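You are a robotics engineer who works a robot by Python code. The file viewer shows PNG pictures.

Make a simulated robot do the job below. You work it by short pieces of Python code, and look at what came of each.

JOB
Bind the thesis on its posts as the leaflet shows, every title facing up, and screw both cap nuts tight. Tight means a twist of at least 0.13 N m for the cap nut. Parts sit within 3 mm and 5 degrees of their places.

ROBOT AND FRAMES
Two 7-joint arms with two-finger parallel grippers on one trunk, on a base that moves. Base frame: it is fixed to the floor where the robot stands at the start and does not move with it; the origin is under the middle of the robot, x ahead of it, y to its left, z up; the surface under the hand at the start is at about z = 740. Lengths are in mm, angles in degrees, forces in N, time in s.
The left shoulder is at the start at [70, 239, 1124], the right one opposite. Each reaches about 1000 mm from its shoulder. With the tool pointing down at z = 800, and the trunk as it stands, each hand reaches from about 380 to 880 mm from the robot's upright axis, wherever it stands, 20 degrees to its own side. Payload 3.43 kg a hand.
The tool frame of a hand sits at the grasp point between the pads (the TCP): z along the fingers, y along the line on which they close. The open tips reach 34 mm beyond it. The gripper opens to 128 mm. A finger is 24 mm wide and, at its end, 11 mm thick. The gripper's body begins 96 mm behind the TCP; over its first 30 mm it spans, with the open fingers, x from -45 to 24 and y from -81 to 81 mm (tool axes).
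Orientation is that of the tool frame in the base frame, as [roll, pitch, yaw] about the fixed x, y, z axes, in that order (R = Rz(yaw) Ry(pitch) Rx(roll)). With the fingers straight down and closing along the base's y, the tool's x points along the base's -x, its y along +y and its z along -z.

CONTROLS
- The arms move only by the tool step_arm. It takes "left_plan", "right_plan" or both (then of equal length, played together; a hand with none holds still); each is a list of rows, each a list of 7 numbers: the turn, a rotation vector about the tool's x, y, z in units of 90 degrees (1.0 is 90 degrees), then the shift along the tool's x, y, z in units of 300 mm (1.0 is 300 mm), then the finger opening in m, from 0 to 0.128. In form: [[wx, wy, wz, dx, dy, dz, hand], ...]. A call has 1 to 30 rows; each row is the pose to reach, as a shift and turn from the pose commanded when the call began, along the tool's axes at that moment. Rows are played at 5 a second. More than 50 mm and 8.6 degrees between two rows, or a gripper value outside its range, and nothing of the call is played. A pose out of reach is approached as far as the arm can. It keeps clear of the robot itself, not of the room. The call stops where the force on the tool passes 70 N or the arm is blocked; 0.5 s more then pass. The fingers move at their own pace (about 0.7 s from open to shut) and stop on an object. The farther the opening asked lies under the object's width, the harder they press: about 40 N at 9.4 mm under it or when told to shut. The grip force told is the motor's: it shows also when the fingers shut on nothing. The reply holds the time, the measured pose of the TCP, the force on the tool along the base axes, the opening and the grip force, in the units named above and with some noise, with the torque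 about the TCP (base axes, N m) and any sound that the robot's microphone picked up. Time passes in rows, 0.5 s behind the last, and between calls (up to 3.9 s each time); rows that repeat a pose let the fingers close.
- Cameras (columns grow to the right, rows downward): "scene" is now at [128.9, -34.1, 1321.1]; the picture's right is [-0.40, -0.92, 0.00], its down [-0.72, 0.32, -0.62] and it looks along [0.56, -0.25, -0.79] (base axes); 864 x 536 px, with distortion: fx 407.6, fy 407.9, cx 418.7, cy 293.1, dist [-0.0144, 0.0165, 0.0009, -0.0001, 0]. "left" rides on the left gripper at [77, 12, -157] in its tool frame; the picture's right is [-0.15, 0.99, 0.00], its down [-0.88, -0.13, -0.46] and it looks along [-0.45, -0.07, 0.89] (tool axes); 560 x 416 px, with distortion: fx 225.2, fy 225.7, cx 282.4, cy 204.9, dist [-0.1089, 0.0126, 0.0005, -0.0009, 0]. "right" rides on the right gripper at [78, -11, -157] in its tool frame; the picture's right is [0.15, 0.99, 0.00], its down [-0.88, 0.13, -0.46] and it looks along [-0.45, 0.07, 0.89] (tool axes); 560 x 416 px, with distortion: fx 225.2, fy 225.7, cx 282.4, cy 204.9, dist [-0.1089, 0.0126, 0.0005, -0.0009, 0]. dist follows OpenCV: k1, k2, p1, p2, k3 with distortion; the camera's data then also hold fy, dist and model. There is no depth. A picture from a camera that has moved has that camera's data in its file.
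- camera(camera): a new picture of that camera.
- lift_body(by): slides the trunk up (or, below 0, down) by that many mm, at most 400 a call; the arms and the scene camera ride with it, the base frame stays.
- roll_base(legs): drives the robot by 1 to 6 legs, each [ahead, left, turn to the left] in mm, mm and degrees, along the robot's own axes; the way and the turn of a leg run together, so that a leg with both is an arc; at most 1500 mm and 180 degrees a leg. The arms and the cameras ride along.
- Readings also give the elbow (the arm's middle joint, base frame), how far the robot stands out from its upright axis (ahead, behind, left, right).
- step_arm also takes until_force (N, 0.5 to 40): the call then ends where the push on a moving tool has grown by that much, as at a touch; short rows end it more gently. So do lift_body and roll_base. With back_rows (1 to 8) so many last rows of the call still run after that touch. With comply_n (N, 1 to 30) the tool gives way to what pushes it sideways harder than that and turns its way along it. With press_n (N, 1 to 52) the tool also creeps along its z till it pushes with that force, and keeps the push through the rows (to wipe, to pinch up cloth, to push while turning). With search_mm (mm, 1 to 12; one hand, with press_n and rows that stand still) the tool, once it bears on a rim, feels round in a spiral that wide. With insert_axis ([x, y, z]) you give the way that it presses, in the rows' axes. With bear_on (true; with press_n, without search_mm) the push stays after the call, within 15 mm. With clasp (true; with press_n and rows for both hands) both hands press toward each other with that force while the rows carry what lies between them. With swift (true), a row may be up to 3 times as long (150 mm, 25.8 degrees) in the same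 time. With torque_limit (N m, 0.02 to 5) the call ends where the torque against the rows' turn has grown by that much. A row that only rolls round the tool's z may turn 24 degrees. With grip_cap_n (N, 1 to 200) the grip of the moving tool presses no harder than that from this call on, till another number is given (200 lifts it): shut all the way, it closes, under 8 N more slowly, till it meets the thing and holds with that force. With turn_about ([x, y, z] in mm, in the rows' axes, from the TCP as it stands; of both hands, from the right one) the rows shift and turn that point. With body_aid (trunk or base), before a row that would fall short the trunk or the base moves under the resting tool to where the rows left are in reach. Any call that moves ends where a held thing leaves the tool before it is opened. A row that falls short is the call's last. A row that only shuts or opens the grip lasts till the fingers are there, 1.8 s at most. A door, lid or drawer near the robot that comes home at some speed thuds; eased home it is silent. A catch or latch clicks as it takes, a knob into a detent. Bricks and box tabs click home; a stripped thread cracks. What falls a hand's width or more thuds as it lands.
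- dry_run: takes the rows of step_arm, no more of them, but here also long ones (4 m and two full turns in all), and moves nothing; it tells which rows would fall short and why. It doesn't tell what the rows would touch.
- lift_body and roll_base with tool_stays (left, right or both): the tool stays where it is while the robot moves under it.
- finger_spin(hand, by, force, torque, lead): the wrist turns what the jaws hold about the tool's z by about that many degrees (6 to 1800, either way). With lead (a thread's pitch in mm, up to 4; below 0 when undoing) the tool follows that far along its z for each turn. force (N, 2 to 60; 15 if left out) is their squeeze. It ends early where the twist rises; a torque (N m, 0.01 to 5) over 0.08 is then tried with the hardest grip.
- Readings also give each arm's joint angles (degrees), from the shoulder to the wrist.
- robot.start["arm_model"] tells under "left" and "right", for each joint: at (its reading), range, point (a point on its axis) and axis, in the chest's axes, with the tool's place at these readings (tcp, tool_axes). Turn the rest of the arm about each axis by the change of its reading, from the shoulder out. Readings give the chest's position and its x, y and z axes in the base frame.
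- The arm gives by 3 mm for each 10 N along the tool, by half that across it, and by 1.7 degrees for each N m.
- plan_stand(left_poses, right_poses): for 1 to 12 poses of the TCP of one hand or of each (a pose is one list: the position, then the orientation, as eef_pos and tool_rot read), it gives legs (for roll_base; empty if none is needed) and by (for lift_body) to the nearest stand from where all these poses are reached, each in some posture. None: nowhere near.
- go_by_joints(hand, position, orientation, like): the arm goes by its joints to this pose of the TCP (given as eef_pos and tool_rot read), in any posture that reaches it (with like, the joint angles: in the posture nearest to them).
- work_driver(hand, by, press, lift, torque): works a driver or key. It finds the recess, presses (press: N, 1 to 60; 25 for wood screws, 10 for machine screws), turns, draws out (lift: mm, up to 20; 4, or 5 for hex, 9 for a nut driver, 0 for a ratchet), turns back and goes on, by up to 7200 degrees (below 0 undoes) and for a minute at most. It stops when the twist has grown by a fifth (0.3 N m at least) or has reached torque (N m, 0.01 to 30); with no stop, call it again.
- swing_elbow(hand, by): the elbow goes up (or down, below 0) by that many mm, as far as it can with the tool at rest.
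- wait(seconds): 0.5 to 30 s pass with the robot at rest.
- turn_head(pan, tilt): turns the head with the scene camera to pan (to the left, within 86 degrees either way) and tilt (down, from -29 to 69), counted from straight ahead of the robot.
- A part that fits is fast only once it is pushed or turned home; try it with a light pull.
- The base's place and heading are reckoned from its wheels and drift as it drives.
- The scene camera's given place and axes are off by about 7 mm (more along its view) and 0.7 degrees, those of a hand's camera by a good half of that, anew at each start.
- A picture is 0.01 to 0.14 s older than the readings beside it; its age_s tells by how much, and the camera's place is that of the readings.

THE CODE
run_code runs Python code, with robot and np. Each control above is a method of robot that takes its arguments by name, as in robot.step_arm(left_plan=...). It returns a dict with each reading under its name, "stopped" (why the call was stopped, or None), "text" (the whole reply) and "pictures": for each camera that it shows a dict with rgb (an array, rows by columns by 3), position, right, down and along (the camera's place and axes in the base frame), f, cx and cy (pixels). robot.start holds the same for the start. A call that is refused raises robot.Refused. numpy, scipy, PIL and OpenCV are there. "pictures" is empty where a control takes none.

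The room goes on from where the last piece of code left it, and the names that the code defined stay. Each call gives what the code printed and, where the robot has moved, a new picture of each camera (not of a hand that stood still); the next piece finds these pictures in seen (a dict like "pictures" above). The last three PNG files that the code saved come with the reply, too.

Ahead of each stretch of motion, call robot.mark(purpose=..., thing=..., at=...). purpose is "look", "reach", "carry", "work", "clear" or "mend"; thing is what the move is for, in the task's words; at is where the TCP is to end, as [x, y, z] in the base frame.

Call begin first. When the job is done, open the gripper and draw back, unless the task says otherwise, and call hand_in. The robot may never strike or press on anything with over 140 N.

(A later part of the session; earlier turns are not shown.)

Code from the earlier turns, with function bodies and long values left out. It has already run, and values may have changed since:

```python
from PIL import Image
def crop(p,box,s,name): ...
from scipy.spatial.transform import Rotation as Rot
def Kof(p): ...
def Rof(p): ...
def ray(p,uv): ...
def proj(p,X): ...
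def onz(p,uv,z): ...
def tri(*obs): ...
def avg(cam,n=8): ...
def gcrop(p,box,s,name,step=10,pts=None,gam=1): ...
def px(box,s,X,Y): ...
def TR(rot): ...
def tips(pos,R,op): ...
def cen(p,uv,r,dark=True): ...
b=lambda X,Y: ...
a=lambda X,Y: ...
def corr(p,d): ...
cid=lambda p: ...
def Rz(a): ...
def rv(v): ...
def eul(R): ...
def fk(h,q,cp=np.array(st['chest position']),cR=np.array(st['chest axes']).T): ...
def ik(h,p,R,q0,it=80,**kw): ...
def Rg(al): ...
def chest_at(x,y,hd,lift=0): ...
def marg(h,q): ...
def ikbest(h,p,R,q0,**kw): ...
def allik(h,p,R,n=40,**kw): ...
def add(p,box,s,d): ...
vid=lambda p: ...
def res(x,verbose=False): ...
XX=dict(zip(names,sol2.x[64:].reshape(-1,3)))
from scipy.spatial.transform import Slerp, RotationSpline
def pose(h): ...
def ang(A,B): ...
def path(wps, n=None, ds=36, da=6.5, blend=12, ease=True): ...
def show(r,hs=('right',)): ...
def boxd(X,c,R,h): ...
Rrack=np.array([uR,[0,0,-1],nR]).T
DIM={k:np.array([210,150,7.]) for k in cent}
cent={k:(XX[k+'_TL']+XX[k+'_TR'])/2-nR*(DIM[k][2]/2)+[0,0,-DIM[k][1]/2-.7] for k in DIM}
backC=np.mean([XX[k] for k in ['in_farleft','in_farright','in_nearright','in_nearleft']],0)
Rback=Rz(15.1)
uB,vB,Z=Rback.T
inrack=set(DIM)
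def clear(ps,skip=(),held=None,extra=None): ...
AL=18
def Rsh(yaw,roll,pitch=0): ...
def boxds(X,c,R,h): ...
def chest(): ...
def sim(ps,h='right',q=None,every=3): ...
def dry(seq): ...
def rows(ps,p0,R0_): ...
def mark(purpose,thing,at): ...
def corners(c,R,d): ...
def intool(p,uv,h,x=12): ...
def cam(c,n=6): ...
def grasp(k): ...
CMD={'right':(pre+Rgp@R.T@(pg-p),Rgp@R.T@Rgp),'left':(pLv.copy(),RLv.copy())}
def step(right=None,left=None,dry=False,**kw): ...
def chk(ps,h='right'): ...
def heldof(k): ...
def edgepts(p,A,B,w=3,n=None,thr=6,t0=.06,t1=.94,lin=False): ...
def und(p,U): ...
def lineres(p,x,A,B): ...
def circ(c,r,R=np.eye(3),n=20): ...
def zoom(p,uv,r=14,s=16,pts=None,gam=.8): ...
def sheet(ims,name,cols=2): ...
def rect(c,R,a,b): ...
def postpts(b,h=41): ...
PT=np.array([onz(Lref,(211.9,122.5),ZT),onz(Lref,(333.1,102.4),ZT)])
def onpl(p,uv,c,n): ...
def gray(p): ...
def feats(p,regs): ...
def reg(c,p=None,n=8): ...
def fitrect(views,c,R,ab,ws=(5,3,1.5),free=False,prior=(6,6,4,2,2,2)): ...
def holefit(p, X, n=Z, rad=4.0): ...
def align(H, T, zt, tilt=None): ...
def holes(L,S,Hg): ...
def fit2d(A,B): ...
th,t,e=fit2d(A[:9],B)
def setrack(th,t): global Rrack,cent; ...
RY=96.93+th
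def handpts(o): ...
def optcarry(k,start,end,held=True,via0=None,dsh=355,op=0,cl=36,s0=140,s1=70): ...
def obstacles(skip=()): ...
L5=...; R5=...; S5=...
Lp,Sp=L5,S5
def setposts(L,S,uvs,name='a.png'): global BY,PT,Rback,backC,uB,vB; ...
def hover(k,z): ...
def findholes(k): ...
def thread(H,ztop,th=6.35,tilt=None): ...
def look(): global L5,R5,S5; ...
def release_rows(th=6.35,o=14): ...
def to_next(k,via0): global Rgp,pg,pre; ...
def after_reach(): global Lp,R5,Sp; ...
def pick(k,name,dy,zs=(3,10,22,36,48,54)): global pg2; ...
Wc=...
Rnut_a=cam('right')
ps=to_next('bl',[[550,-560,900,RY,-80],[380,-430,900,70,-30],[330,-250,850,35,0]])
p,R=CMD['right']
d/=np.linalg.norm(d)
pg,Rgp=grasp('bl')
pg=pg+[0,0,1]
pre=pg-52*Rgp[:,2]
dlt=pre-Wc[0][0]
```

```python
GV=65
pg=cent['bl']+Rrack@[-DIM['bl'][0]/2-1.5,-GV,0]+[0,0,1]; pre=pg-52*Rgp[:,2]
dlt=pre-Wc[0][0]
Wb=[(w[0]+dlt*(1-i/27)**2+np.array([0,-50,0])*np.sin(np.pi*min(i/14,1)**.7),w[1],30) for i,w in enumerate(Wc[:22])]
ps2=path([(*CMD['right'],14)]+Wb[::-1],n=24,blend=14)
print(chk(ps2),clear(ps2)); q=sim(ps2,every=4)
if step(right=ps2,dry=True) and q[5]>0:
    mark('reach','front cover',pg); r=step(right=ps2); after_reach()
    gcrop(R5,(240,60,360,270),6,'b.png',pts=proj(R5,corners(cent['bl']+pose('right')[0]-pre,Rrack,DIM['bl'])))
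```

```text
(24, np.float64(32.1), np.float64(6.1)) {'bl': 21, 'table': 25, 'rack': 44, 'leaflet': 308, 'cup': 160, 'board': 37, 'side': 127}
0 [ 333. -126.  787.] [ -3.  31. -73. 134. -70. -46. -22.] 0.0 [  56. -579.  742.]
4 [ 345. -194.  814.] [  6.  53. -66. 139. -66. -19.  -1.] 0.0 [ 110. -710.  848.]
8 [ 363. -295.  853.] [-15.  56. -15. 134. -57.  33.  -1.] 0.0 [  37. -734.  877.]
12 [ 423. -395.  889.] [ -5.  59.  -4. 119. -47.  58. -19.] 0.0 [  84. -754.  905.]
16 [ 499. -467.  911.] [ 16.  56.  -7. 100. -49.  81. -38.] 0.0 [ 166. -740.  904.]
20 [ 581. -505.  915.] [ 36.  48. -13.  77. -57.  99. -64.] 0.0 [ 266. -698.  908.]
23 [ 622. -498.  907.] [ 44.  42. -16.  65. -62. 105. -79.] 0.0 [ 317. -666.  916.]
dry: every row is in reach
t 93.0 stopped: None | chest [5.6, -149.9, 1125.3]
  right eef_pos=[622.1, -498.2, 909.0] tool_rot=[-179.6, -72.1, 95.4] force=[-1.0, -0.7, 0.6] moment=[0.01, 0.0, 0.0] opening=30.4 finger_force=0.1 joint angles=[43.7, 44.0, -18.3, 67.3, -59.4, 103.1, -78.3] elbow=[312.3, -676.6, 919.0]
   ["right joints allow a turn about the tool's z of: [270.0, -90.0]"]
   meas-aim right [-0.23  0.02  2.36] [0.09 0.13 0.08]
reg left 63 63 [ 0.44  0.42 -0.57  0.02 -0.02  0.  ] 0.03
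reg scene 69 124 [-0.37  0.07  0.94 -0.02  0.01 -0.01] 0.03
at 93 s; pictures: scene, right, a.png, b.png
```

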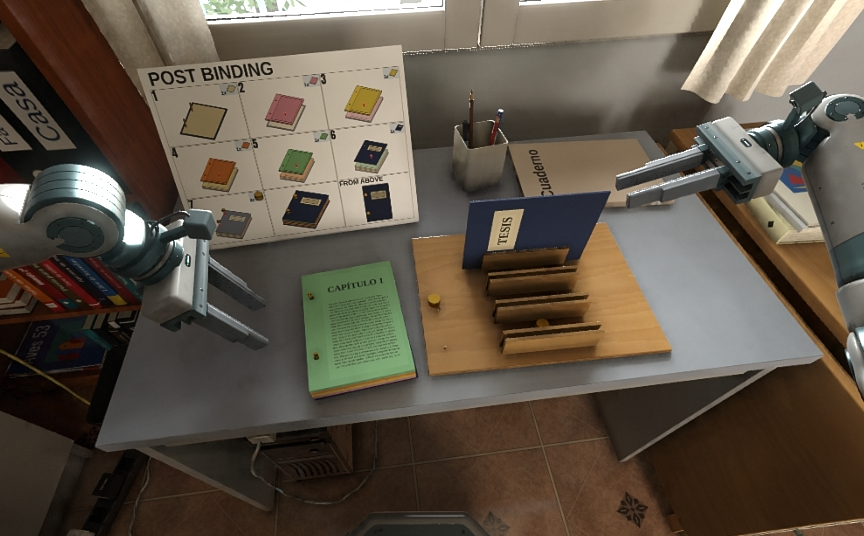

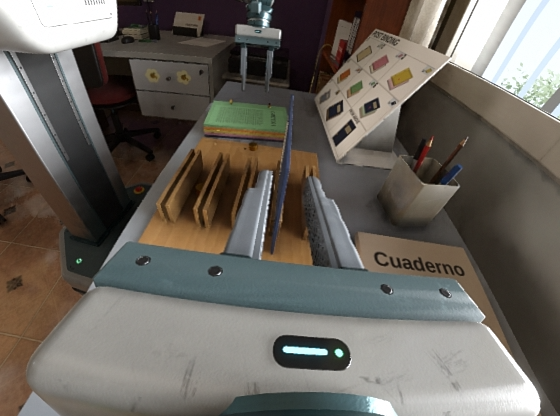

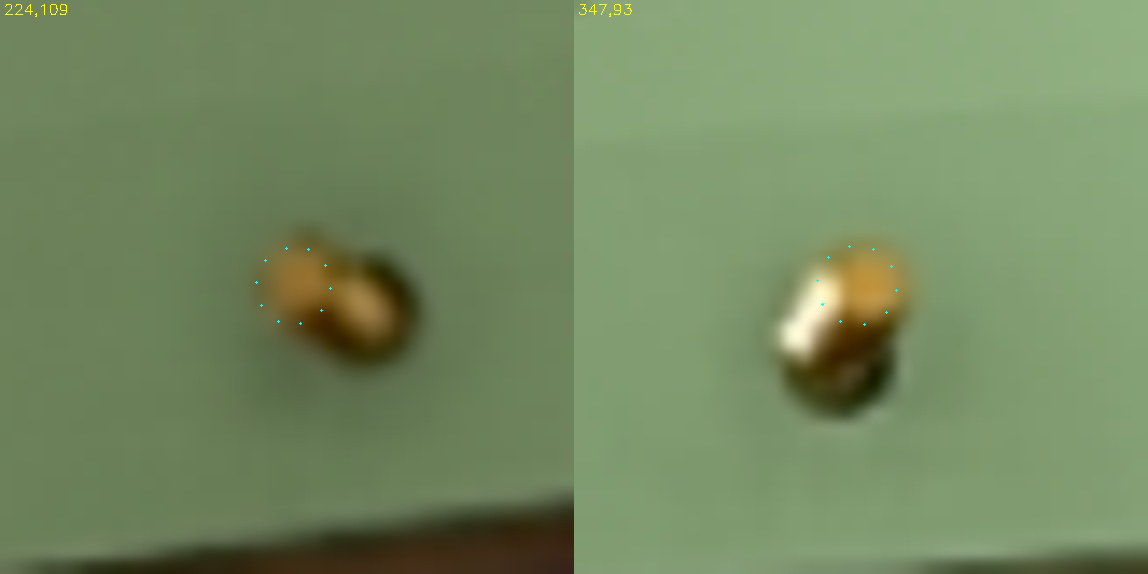

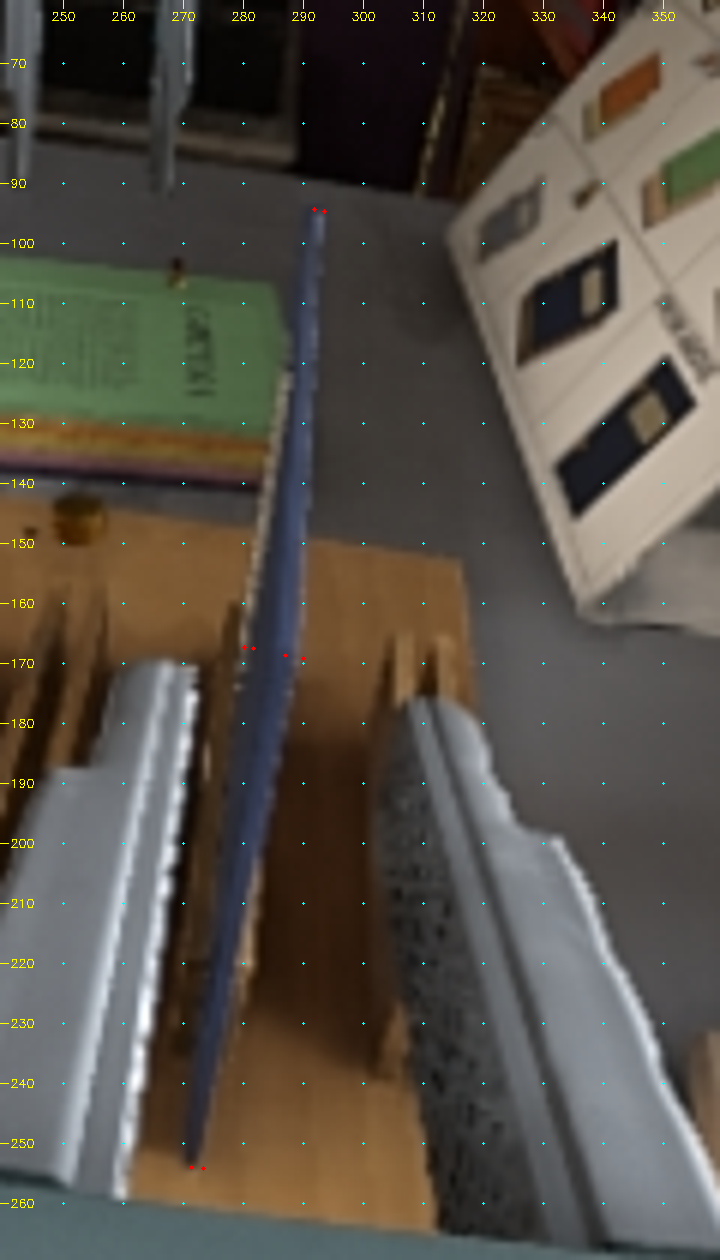

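```python
setposts(Lp,Sp,[(224.8,108.6),(347.3,92.8)],'b.png')
pick('bl','front cover',-1.1,zs=(3,10,22,38,54,66))
Rnut_b=cam('right')
import inspect
hv=backC+Rback@[-DIM['bl'][0]/2-2.5,-GV-1,0]+[3.7,-1.0,0]; hv[2]=811
# plan with the nominal grip, then shift the TCP along the sheet by the extra 31 mm
def shiftW(W): return [(p_-(GV-34)*(R_@Rg(AL).T)[:,1],R_,0) for p_,R_,o in W]
s_=CMD['right'][0]+(GV-34)*Rrack[:,1]; e_=hv+(GV-34)*Rsh(BY,-5.5)[:,1]
Wc,Cc=optcarry('bl',np.r_[s_,RY,-90],np.r_[e_,BY,-5.5],cl=42,dsh=352,s0=160,s1=90,via0=[[500,-430,950,95,-70],[360,-340,900,80,-20],[350,-200,840,30,-3]]); print(Cc[::3])
ps=path(shiftW(Wc),n=23,blend=0)
hb=(Rg(AL).T@[DIM['bl'][0]/2+2,GV,0],Rg(AL).T,DIM['bl'])
print(chk(ps),clear(ps,('bl',),hb)); step(right=ps,dry=True); q=sim(ps)
```

```text
posts [[515.36  20.24 782.8 ]
 [407.83  -4.98 782.8 ]] 110.45329900820605 13.200459839039702 [476.51 -54.2  743.8 ]
t 94.7 stopped: None | chest [5.6, -149.6, 1125.3]
  right eef_pos=[614.6, -447.6, 893.7] tool_rot=[-179.9, -72.1, 95.6] force=[-0.3, 0.5, 0.2] moment=[-0.02, 0.09, 0.02] opening=3.1 finger_force=40.1 joint angles=[40.0, 42.2, -18.8, 74.8, -60.4, 97.1, -75.4] elbow=[307.2, -669.3, 897.4]
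   ["right joints allow a turn about the tool's z of: [270.0, -100.0]"]
   meas-aim right [-1.73  1.52  3.13] [ 0.1   0.04 -0.  ]
t 96.9 stopped: None | chest [5.8, -149.7, 1125.3]
  right eef_pos=[613.7, -448.4, 958.1] tool_rot=[179.5, -72.0, 96.2] force=[0.3, 0.5, -0.9] moment=[-0.14, -0.01, 0.0] opening=3.1 finger_force=39.3 joint angles=[44.1, 43.8, -18.2, 78.7, -57.8, 97.2, -68.2] elbow=[316.7, -680.3, 920.0]
   ["right joints allow a turn about the tool's z of: [260.0, -110.0]"]
   meas-aim right [-2.63  0.72  1.53] [ 0.02 -0.15  0.03]
len 526.0 {'table': 37.0, 'rack': 35.0, 'leaflet': 100.0, 'cup': 143.0, 'board': 39.0, 'side': 164.0, 'posts': 14.0, 'lf': 41.0, 'lb': 122.0, 'lc': 159.0} 349.0
[[ 616.33 -449.12  925.57   95.7   -90.  ]
 [ 558.74 -421.13  932.59   86.93  -74.71]
 [ 496.68 -395.92  925.74   78.06  -58.93]
 [ 438.72 -369.91  908.98   70.13  -43.29]
 [ 391.25 -340.45  886.15   63.47  -28.58]
 [ 358.47 -305.83  861.01   57.74  -15.71]
 [ 342.4  -265.28  837.17   51.93   -5.72]
 [ 342.85 -218.96  818.14   44.29    0.21]
 [ 357.44 -167.99  807.33   32.41    0.76]
 [ 381.63 -114.42  808.03   13.2    -5.5 ]]
(23, np.float64(32.7), np.float64(6.5)) {'table': 24, 'rack': 47, 'leaflet': 262, 'cup': 153, 'board': 39, 'side': 176, 's_table': 56, 's_rack': 35, 's_leaflet': 99, 's_cup': 147, 's_board': 55, 's_side': 321, 's_left': 43}
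dry: every row is in reach
0 [ 611. -445.  958.] [ 44.  44. -18.  79. -58.  96. -66.] 0.1 [ 312. -678.  919.]
3 [ 560. -418.  962.] [ 34.  50. -17.  96. -55.  83. -44.] 0.0 [ 256. -710.  909.]
6 [ 501. -395.  948.] [ 20.  57. -13. 111. -52.  68. -26.] 0.0 [ 186. -741.  910.]
9 [ 443. -369.  921.] [  4.  61. -10. 123. -50.  53. -14.] 0.0 [ 118. -760.  917.]
12 [ 394. -334.  881.] [-11.  60. -11. 131. -50.  38.  -6.] 0.0 [  64. -757.  907.]
15 [ 365. -272.  833.] [-15.  53. -23. 134. -58.  21.   1.] 0.0 [  30. -722.  859.]
18 [ 375. -192.  807.] [  6.  49. -66. 137. -63. -24.  -3.] 0.0 [ 117. -693.  827.]
21 [ 387. -149.  810.] [  6.  34. -73. 137. -58. -49. -26.] 0.0 [ 123. -603.  758.]
22 [ 389. -144.  811.] [  6.  32. -73. 137. -58. -52. -28.] 0.0 [ 121. -591.  751.]
at 97 s; pictures: scene, right, b.png, a.png
```

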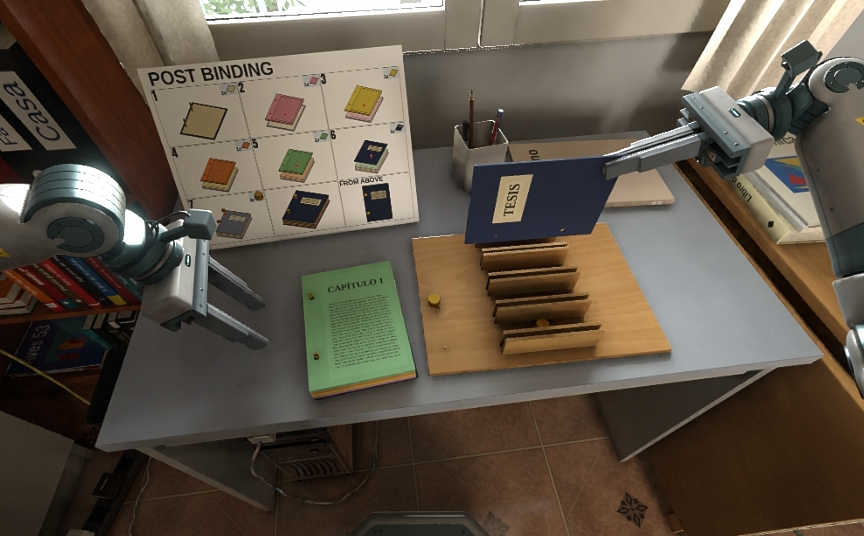

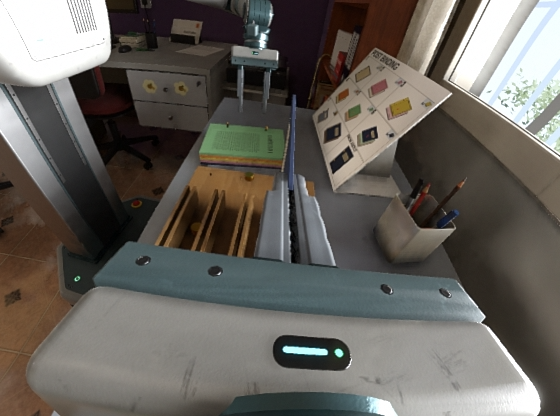

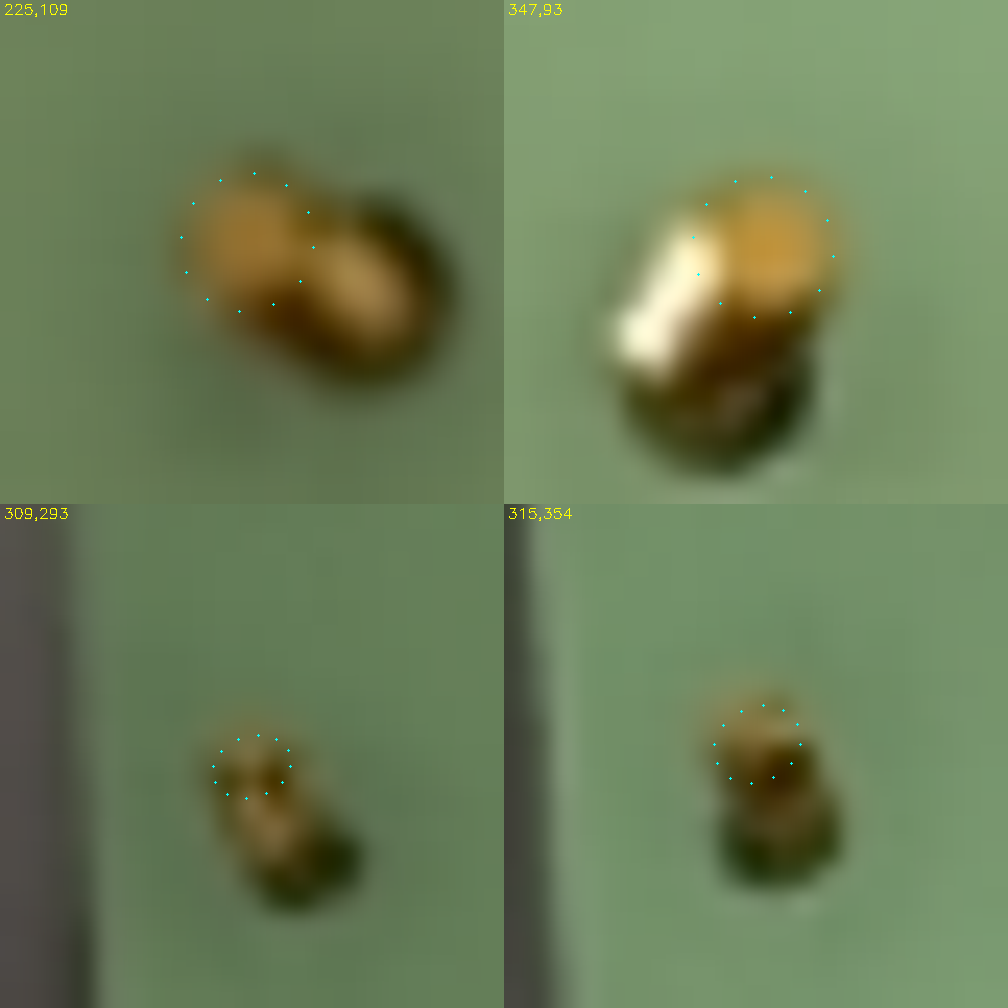

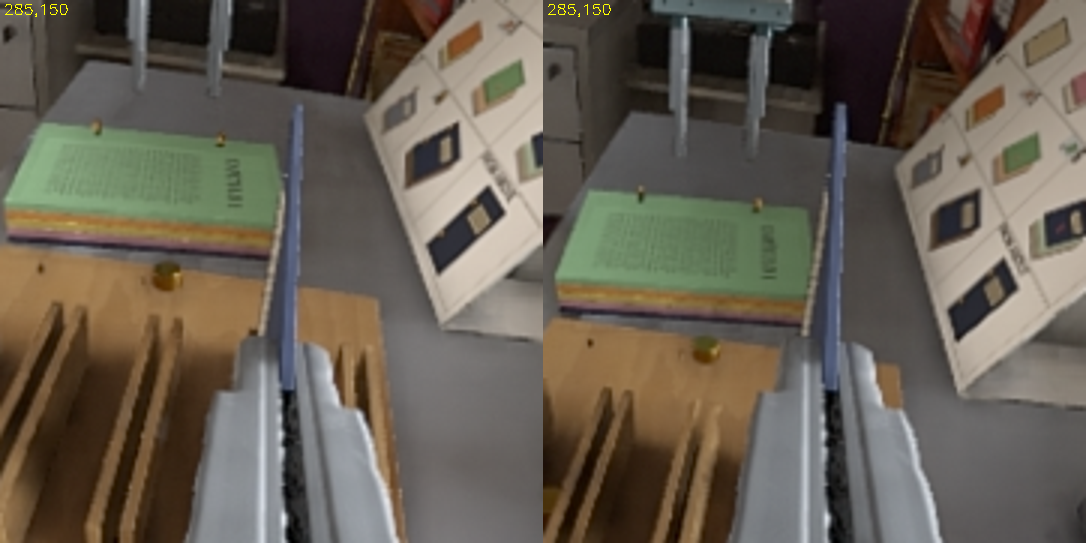

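```python
ps=[(p_+[0,0,12*np.exp(-((i-17)/2.6)**2)*(i<22)],R_,o) for i,(p_,R_,o) in enumerate(ps)]
print(chk(ps),clear(ps,('bl',),hb),sim(ps,every=0))
if step(right=ps,dry=True):
    r=step(right=ps); inrack.discard('bl')
    L6,S6=reg('left',n=14),reg('scene',n=14); p,R=pose('right'); Rs=R@Rg(AL).T
    Hg=np.array([p+Rs@[107+1.5+s*55,GV+63,.5] for s in(1,-1)]); print(Hg,(Hg-PT)@Rback)
    sheet([zoom(q,proj(q,h)[0],pts=proj(q,circ(h,3.9)),r=12,s=20,gam=.6) for q in(L6,S6) for h in Hg],'a.png')
    Image.fromarray(L6['rgb']).save('b.png')
```

```text
(23, np.float64(31.3), np.float64(6.5)) {'table': 28, 'rack': 47, 'leaflet': 262, 'cup': 153, 'board': 41, 'side': 176, 's_table': 56, 's_rack': 35, 's_leaflet': 99, 's_cup': 147, 's_board': 61, 's_side': 321, 's_left': 45} [  6.98  32.64 -74.34 137.22 -58.7  -52.56 -27.64]
dry: every row is in reach
t 102.8 stopped: None | chest [4.3, -148.4, 1123.8]
  right eef_pos=[388.0, -142.3, 811.3] tool_rot=[-91.6, -5.3, -58.5] force=[-0.5, 0.3, -0.6] moment=[-0.1, 0.09, 0.01] opening=3.1 finger_force=40.3 joint angles=[5.5, 32.2, -72.9, 137.6, -58.4, -51.3, -29.2] elbow=[119.3, -590.9, 749.3]
   ["right joints allow a turn about the tool's z of: [280.0, -180.0]"]
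   meas-aim right [-0.67  2.16  0.3 ] [-0.01 -0.13  0.23]
reg left 63 63 [ 0.21  1.44 -0.05  0.09  0.01 -0.  ] 0.03
reg scene 59 124 [-1.78  1.14 -0.06  0.05  0.07 -0.05] 0.04
[[517.45  19.65 799.8 ]
 [410.46  -5.9  799.57]] [[ 1.89 -1.05 17.  ]
 [ 2.35 -1.5  16.77]]
at 103 s; pictures: scene, right, a.png, b.png
```

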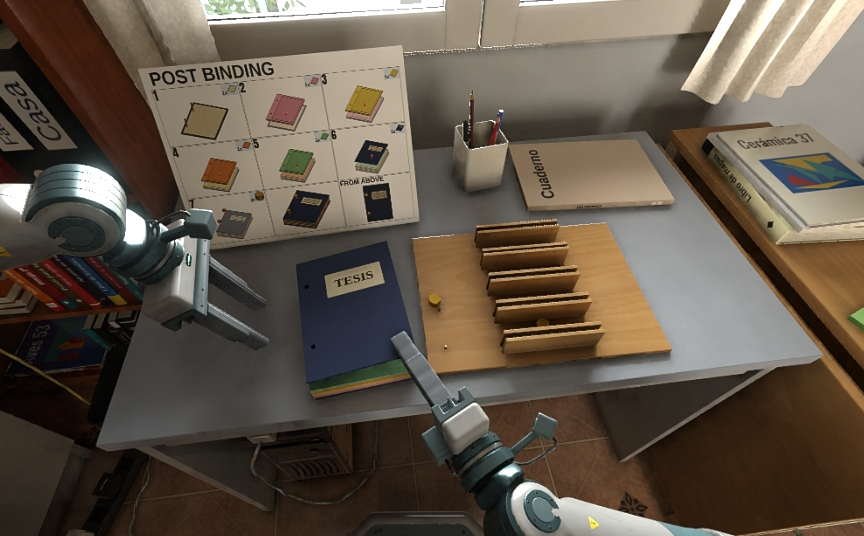

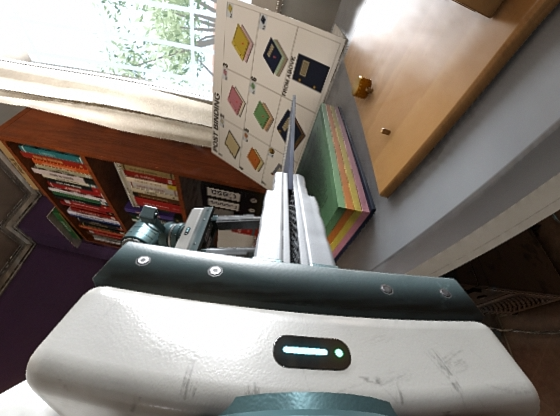

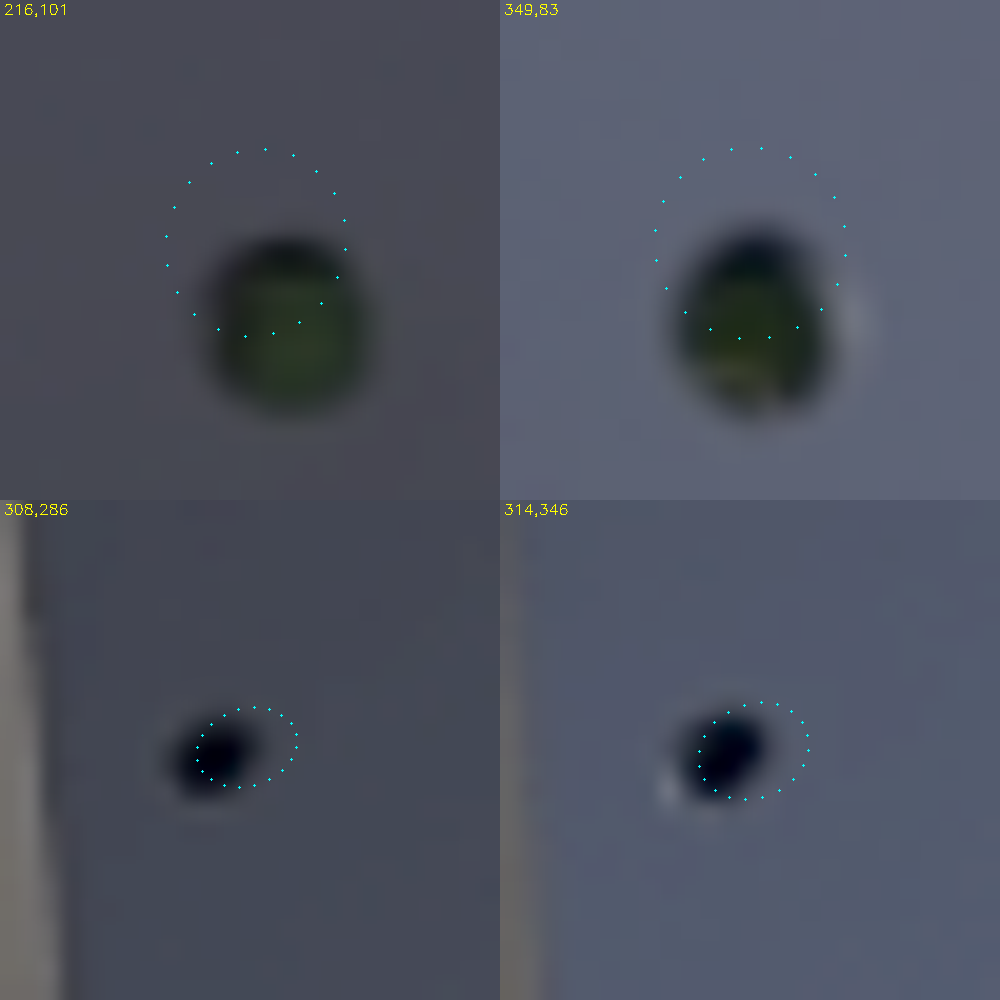

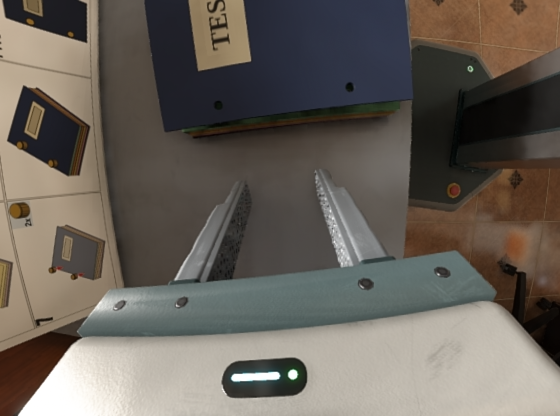

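```python
H=[]
for a,b in [((217.9,104.8),(308+211/20-12.5,286+258/20-12.5)),((349.5,86.6),(314+222/20-12.5,346+257/20-12.5))]:
    X,e=tri((L6,a),(S6,b)); H.append(onz(L6,a,X[2]-.8)); print(X,e)
H=np.array(H); print((H-PT)@Rback,np.linalg.norm(H[0]-H[1]),(H-p)@Rs)
Lb=dict(L6); Lb['rgb']=np.clip(L6['rgb'].astype(float)*3,0,255).astype(np.uint8); Sb=dict(S6); Sb['rgb']=np.clip(S6['rgb'].astype(float)*3,0,255).astype(np.uint8)
H2=holes(Lb,Sb,H); print((H2-PT)@Rback,np.linalg.norm(H2[0]-H2[1]))
```

```text
[516.24  22.62 799.38] [0.5, 0.5]
[409.91  -3.29 799.1 ] [0.4, 0.4]
[[ 1.29  2.18 15.78]
 [ 1.99  1.27 15.5 ]] 109.75478117850952 [[162.9  131.33  -0.4 ]
 [ 53.15 130.88  -0.5 ]]
hole [516.49  22.55 797.92] [0.5, 0.5]
hole [409.39  -3.16 798.4 ] [0.5, 0.5]
[[ 1.62  1.99 15.12]
 [ 1.93  1.42 15.6 ]] 110.14151961354285
at 103 s; pictures: none, as the robot has not moved
```

```python
r=thread((H+H2)/2,775.4,th=3.1)
sheet([zoom(p,proj(p,t-[0,0,4])[0],pts=proj(p,circ(t,2.5,n=10)),r=12,s=18,gam=.6) for p in(L5,S5) for t in PT],'a.png')
```

```text
shift [-1.32 -1.86 -9.8 ] yaw -0.38 far-up -0.05 span 109.95
{'table': 30, 'rack': 106, 'leaflet': 260, 'cup': 343, 'board': 25, 'side': 465}
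t 104.8 stopped: None | chest [4.1, -148.3, 1123.8]
  right eef_pos=[385.0, -143.3, 789.3] tool_rot=[-91.5, -5.2, -59.0] force=[-0.2, 0.7, -0.2] moment=[0.08, 0.01, -0.04] opening=3.1 finger_force=40.2 joint angles=[3.2, 32.5, -72.2, 134.2, -63.0, -48.9, -24.7] elbow=[103.0, -593.0, 747.4]
   ["right joints allow a turn about the tool's z of: [310.0, -160.0]"]
   meas-aim right [-1.32  2.52  1.2 ] [ 0.13 -0.16  0.12]
reg left 63 63 [ 0.32  1.48 -0.15  0.09 -0.   -0.01] 0.02
reg scene 67 124 [-1.84  1.35 -0.2   0.06  0.07 -0.05] 0.05
at 105 s; pictures: scene, right, b.png, a.png
```

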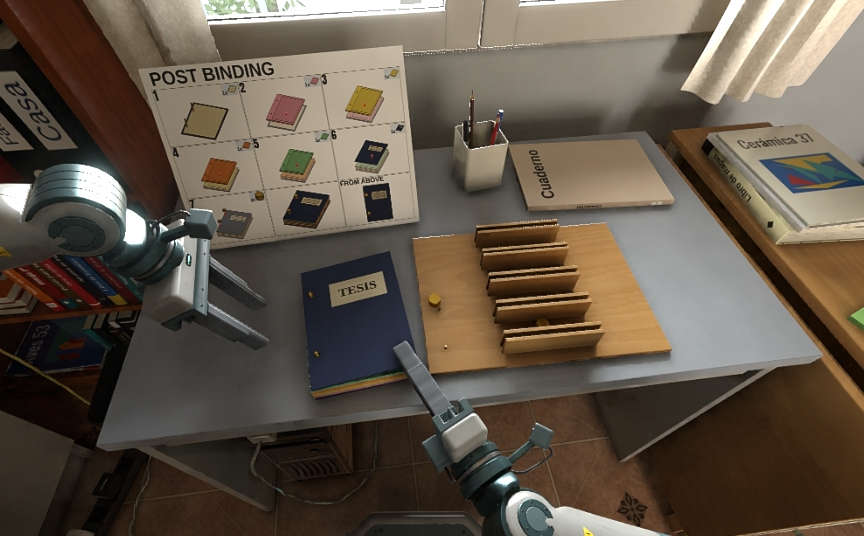

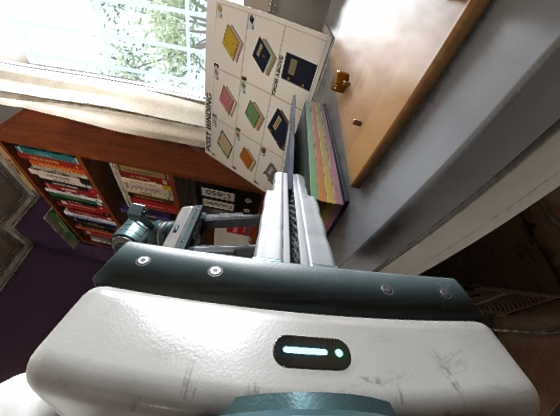

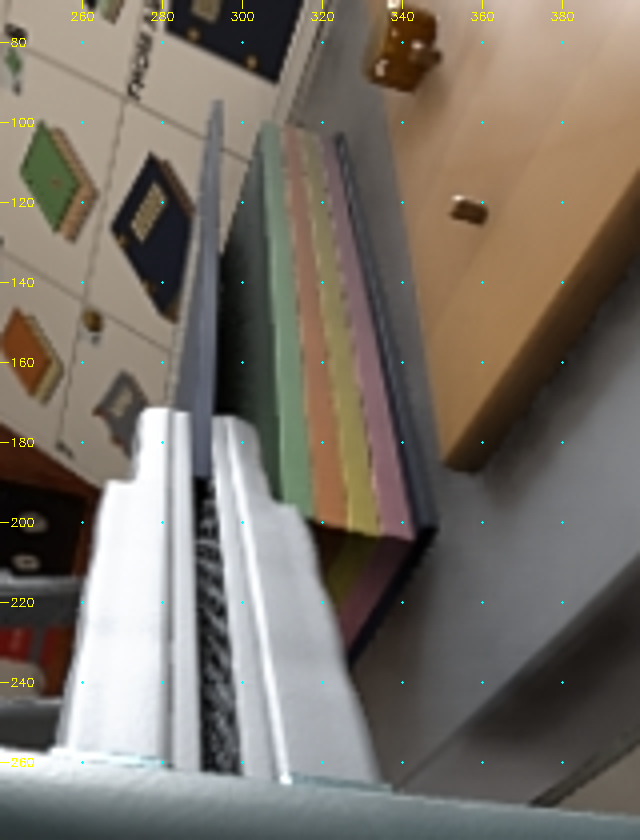

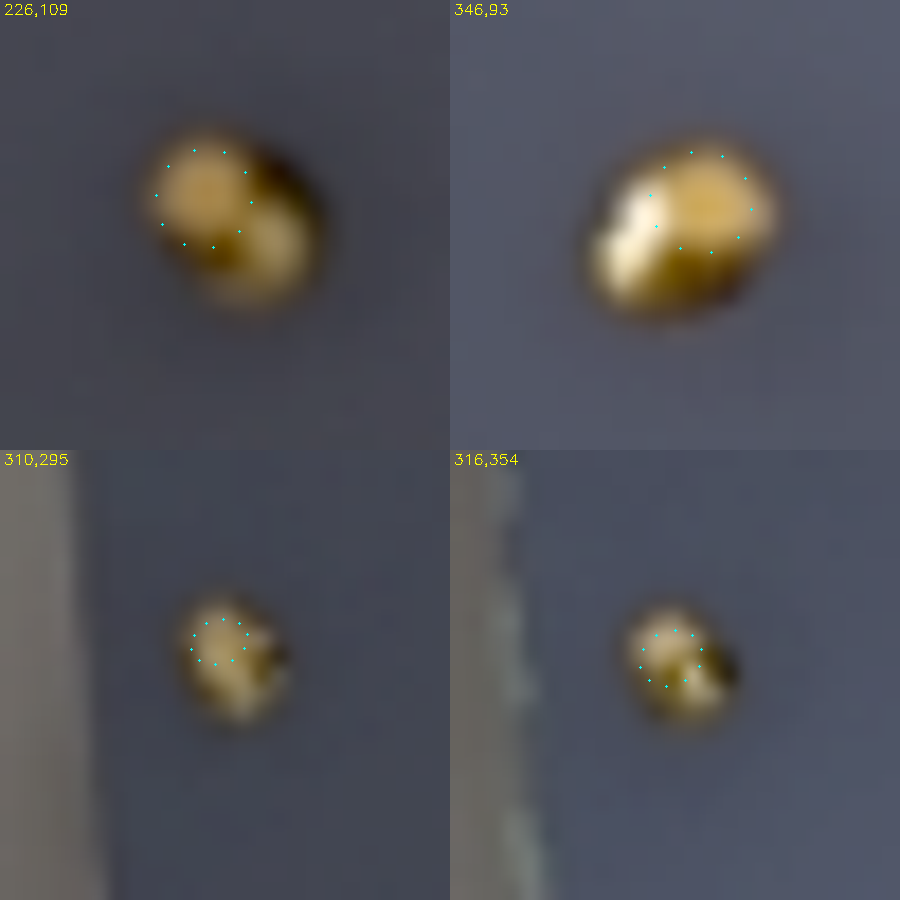

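```python
Rnut_c=R5
p,R=CMD['right']; d=-uB-.75*vB; d/=np.linalg.norm(d); up=Z*3.6
w=[(p+up,R,13),(p+up+d,R,13)]+[(p+up+s*d,R,13) for s in (6,17,33,52)]
print(clear(w)); mark('clear','front cover',w[-1][0]); r=step(right=w); look()
sheet([zoom(p,proj(p,t-[0,0,4])[0],pts=proj(p,circ(t,2.5,n=10)),r=12,s=18,gam=.6) for p in(L5,S5) for t in PT],'a.png')
N1=Rz(th)@XX['nut1']+np.array([2.04,9.34,0]); N2=Rz(th)@XX['nut2']+np.array([2.04,9.34,0]); print(th,N1,N2)
def nutpts(N,r=10,h=13): return np.vstack([circ(N,r),circ(N-[0,0,h],r)])
sheet([zoom(q,proj(q,N-[0,0,6])[0],pts=proj(q,nutpts(N)),r=17,s=10,gam=.6) for N,qs in((N1,(S5,Rnut_c,R5,Rnut_b)),(N2,(S5,Rnut_a,Rnut_b))) for q in qs],'c.png',cols=4)
```

```text
{'table': 27, 'rack': 102, 'leaflet': 260, 'cup': 343, 'board': 20, 'side': 430}
t 106.5 stopped: None | chest [3.9, -148.7, 1123.3]
  right eef_pos=[351.3, -185.4, 792.5] tool_rot=[-91.6, -5.2, -59.0] force=[-0.1, -0.3, 0.3] moment=[-0.04, -0.03, 0.05] opening=13.2 finger_force=0.0 joint angles=[-1.5, 39.3, -72.4, 138.5, -69.0, -48.3, -20.2] elbow=[70.2, -635.5, 773.5]
   ["right joints allow a turn about the tool's z of: [330.0, -160.0]"]
   meas-aim right [-1.65  0.3   0.8 ] [ 0.08 -0.07  0.12]
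reg left 63 63 [ 0.46  1.13 -0.42  0.06 -0.02 -0.02] 0.02
reg scene 68 124 [-1.19  1.81 -0.16  0.07  0.04 -0.03] 0.04
-1.2305953630522597 [ 521.02 -181.99  760.53] [ 469.29 -352.26  759.8 ]
at 107 s; pictures: scene, right, b.png, a.png, c.png
```

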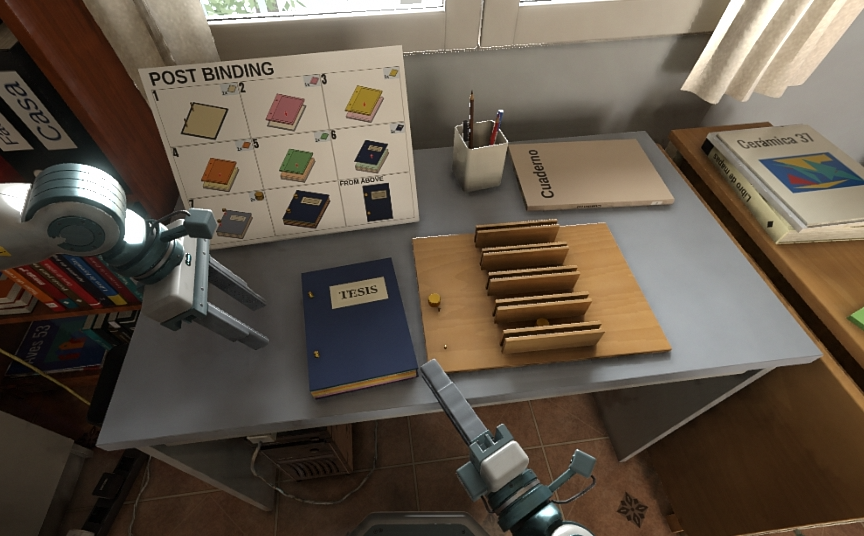

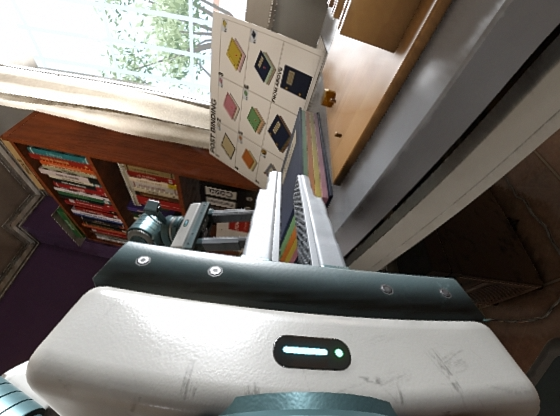

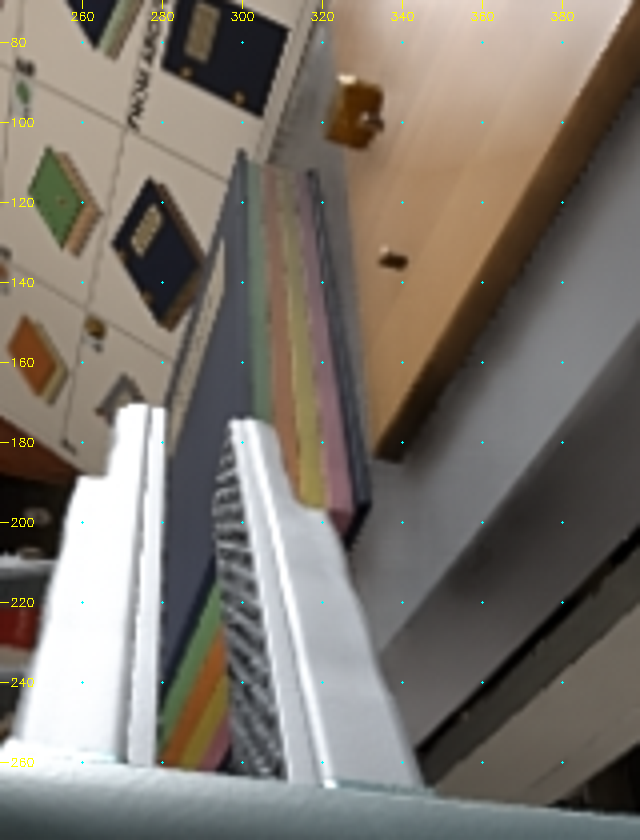

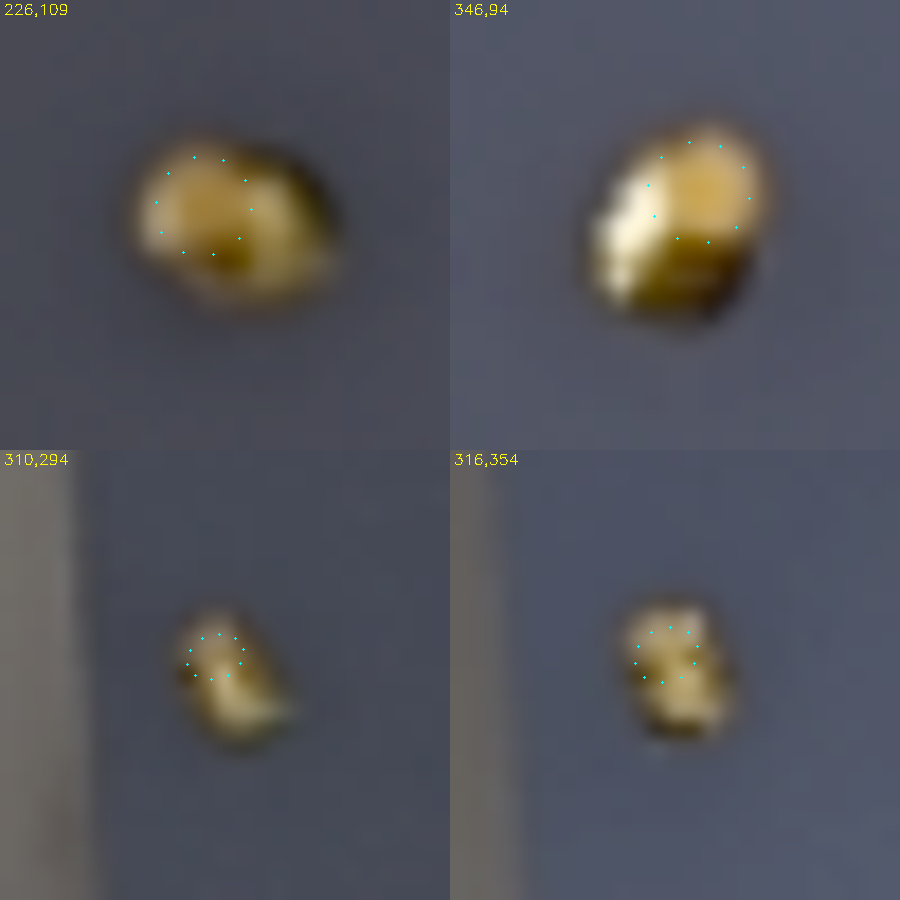

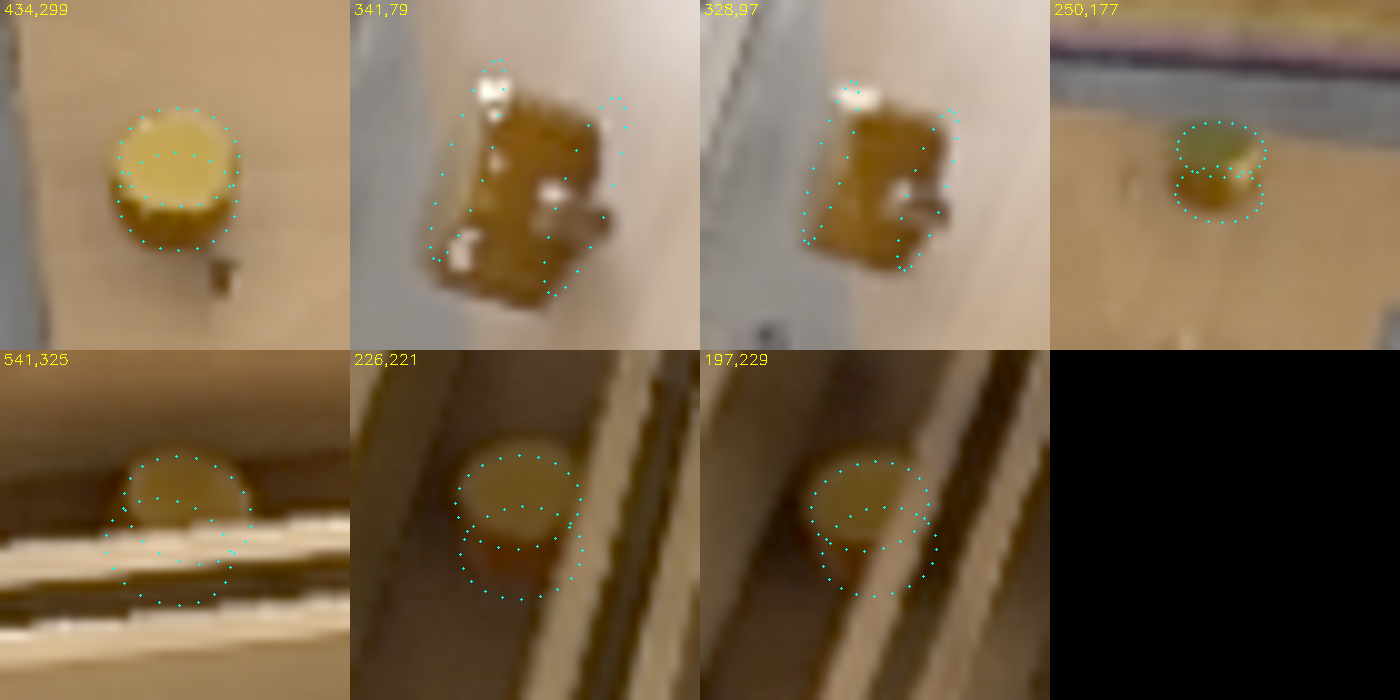

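```python
ZC=772.4
M=PT.mean(0); t70=np.radians(70)
zt=-np.sin(t70)*vB-np.cos(t70)*Z; xt=-np.cos(t70)*vB+np.sin(t70)*Z
RLh=np.array([xt,np.cross(zt,xt),zt]).T
Cpt=np.r_[(M-3*vB)[:2],ZC]; pLh=Cpt-34*zt+12*xt
pin=onz(S5,(438.5,309.5),751); print('pin',pin-N1)
def Rdown(yaw): return Rz(yaw)@np.diag([-1.,1,-1])
yaw1=15
N1=onz(S5,(434+174/10-17.5,299+160/10-17.5),760.5); print(N1)
pN=np.r_[N1[:2]+[1.3,-1.3],783.5]; preN=pN+[0,0,26]
p,R=CMD['right']
sl=Slerp([0,1],Rot.from_matrix([R,Rdown(yaw1)]))
PR=path([(p,R,13),(p+[25,-8,50],sl(.12).as_matrix(),20),(preN+[-70,-5,50],sl(.6).as_matrix(),40),(preN+[-5,0,18],sl(.95).as_matrix(),40),(preN,Rdown(yaw1),40)],blend=20)
pl,Rl=CMD['left']; sl2=Slerp([0,1],Rot.from_matrix([Rl,RLh]))
PL=path([(pl,Rl,60),((pl+pLh)/2+[0,0,16],sl2(.6).as_matrix(),14),(pLh+[0,0,5],RLh,0)],n=len(PR),blend=25)
print(chk(PR),clear(PR),chk(PL,'left'),clear(PL)); sim(PR); sim(PL,'left',every=8)
if len(PR)<=30: step(right=PR,left=PL,dry=True)
for T in (pN,np.r_[PT[0,:2],815],np.r_[PT[1,:2],815],np.r_[N2[:2],784]):
    print(T,[(q.round().tolist(),round(m)) for q,m in allik('right',T,Rdown(yaw1),n=25,**chest())[:3]])
```

```text
pin [-18.17  -6.48  -9.53]
[ 520.48 -181.07  760.5 ]
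(23, np.float64(21.1), np.float64(6.3)) {'table': 34, 'rack': 53, 'leaflet': 158, 'cup': 164, 'board': 25, 'side': 432} (23, np.float64(4.6), np.float64(2.4)) {'table': 37, 'rack': 269, 'leaflet': 128, 'cup': 365, 'board': 166, 'side': 775}
0 [ 356. -187.  798.] [ -1.  39. -72. 140. -66. -50. -22.] 0.0 [  75. -630.  770.]
3 [ 382. -193.  842.] [  2.  28. -70. 144. -54. -68. -28.] 26.3 [  97. -564.  734.]
6 [ 404. -191.  848.] [  6.  14. -67. 144. -46. -90. -31.] 34.6 [ 130. -465.  706.]
9 [ 426. -190.  853.] [   8.   -1.  -55.  144.  -40. -108.  -38.] 22.5 [ 152. -351.  704.]
12 [ 448. -188.  858.] [   6.  -21.  -37.  142.  -44. -115.  -52.] 0.0 [ 135. -215.  736.]
15 [ 473. -186.  849.] [   8.  -23.  -30.  134.  -42. -115.  -41.] 42.5 [ 151. -205.  743.]
18 [ 500. -184.  836.] [  11.  -23.  -22.  124.  -34. -115.  -26.] 87.8 [ 177. -208.  748.]
21 [ 520. -182.  814.] [  16.  -23.  -14.  113.  -25. -115.  -13.] 117.7 [ 210. -212.  757.]
22 [ 522. -182.  809.] [  17.  -23.  -13.  111.  -24. -115.  -11.] 119.2 [ 213. -213.  758.]
0 [453.  95. 817.] [ 71.  66. -83. 132. -99.  67. -10.] 0.0 [ 265.  469. 1060.]
8 [454.  75. 820.] [ 64.  72. -82. 130. -92.  46. -23.] 0.0 [ 219.  489. 1054.]
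16 [455.  51. 813.] [ 53.  73. -80. 126. -70.  27. -53.] 0.0 [ 197.  492. 1032.]
22 [456.  32. 800.] [ 37.  69. -68. 121. -45.  24. -83.] 0.1 [186. 482. 986.]
dry: right hand would fall short: row 3, 4, 5, 6, 7, 8, 9, 10, 11, 12, 13, 14, 15, 16, 17, 18, 19, 20, 21, 22, 23 (row 3: joint 4 at its end (1 is at the shoulder); short by 18.0 mm and 5.0 degrees; another posture of the arm reaches the last pose; with body_aid the robot looks for a place from which the rows are in reach)
[ 521.78 -182.37  783.5 ] [([90.0, 20.0, -106.0, 108.0, -95.0, 74.0, -106.0], 36), ([92.0, 20.0, -109.0, 108.0, 86.0, -71.0, 74.0], 36)]
[515.36  20.24 815.  ] [([81.0, -5.0, -90.0, 86.0, -99.0, 90.0, -104.0], 18), ([81.0, -5.0, -90.0, 86.0, 81.0, -90.0, 76.0], 18)]
[407.83  -4.98 815.  ] [([78.0, -3.0, -90.0, 107.0, 79.0, -93.0, 94.0], 20), ([81.0, -3.0, -93.0, 107.0, -100.0, 90.0, -85.0], 20)]
[ 469.29 -352.26  784.  ] [([104.0, 40.0, -127.0, 126.0, -98.0, 61.0, -110.0], 18), ([77.0, 47.0, -92.0, 126.0, -104.0, 86.0, -115.0], 18), ([101.0, 41.0, -124.0, 126.0, 81.0, -63.0, 69.0], 18)]
at 107 s; pictures: scene
```

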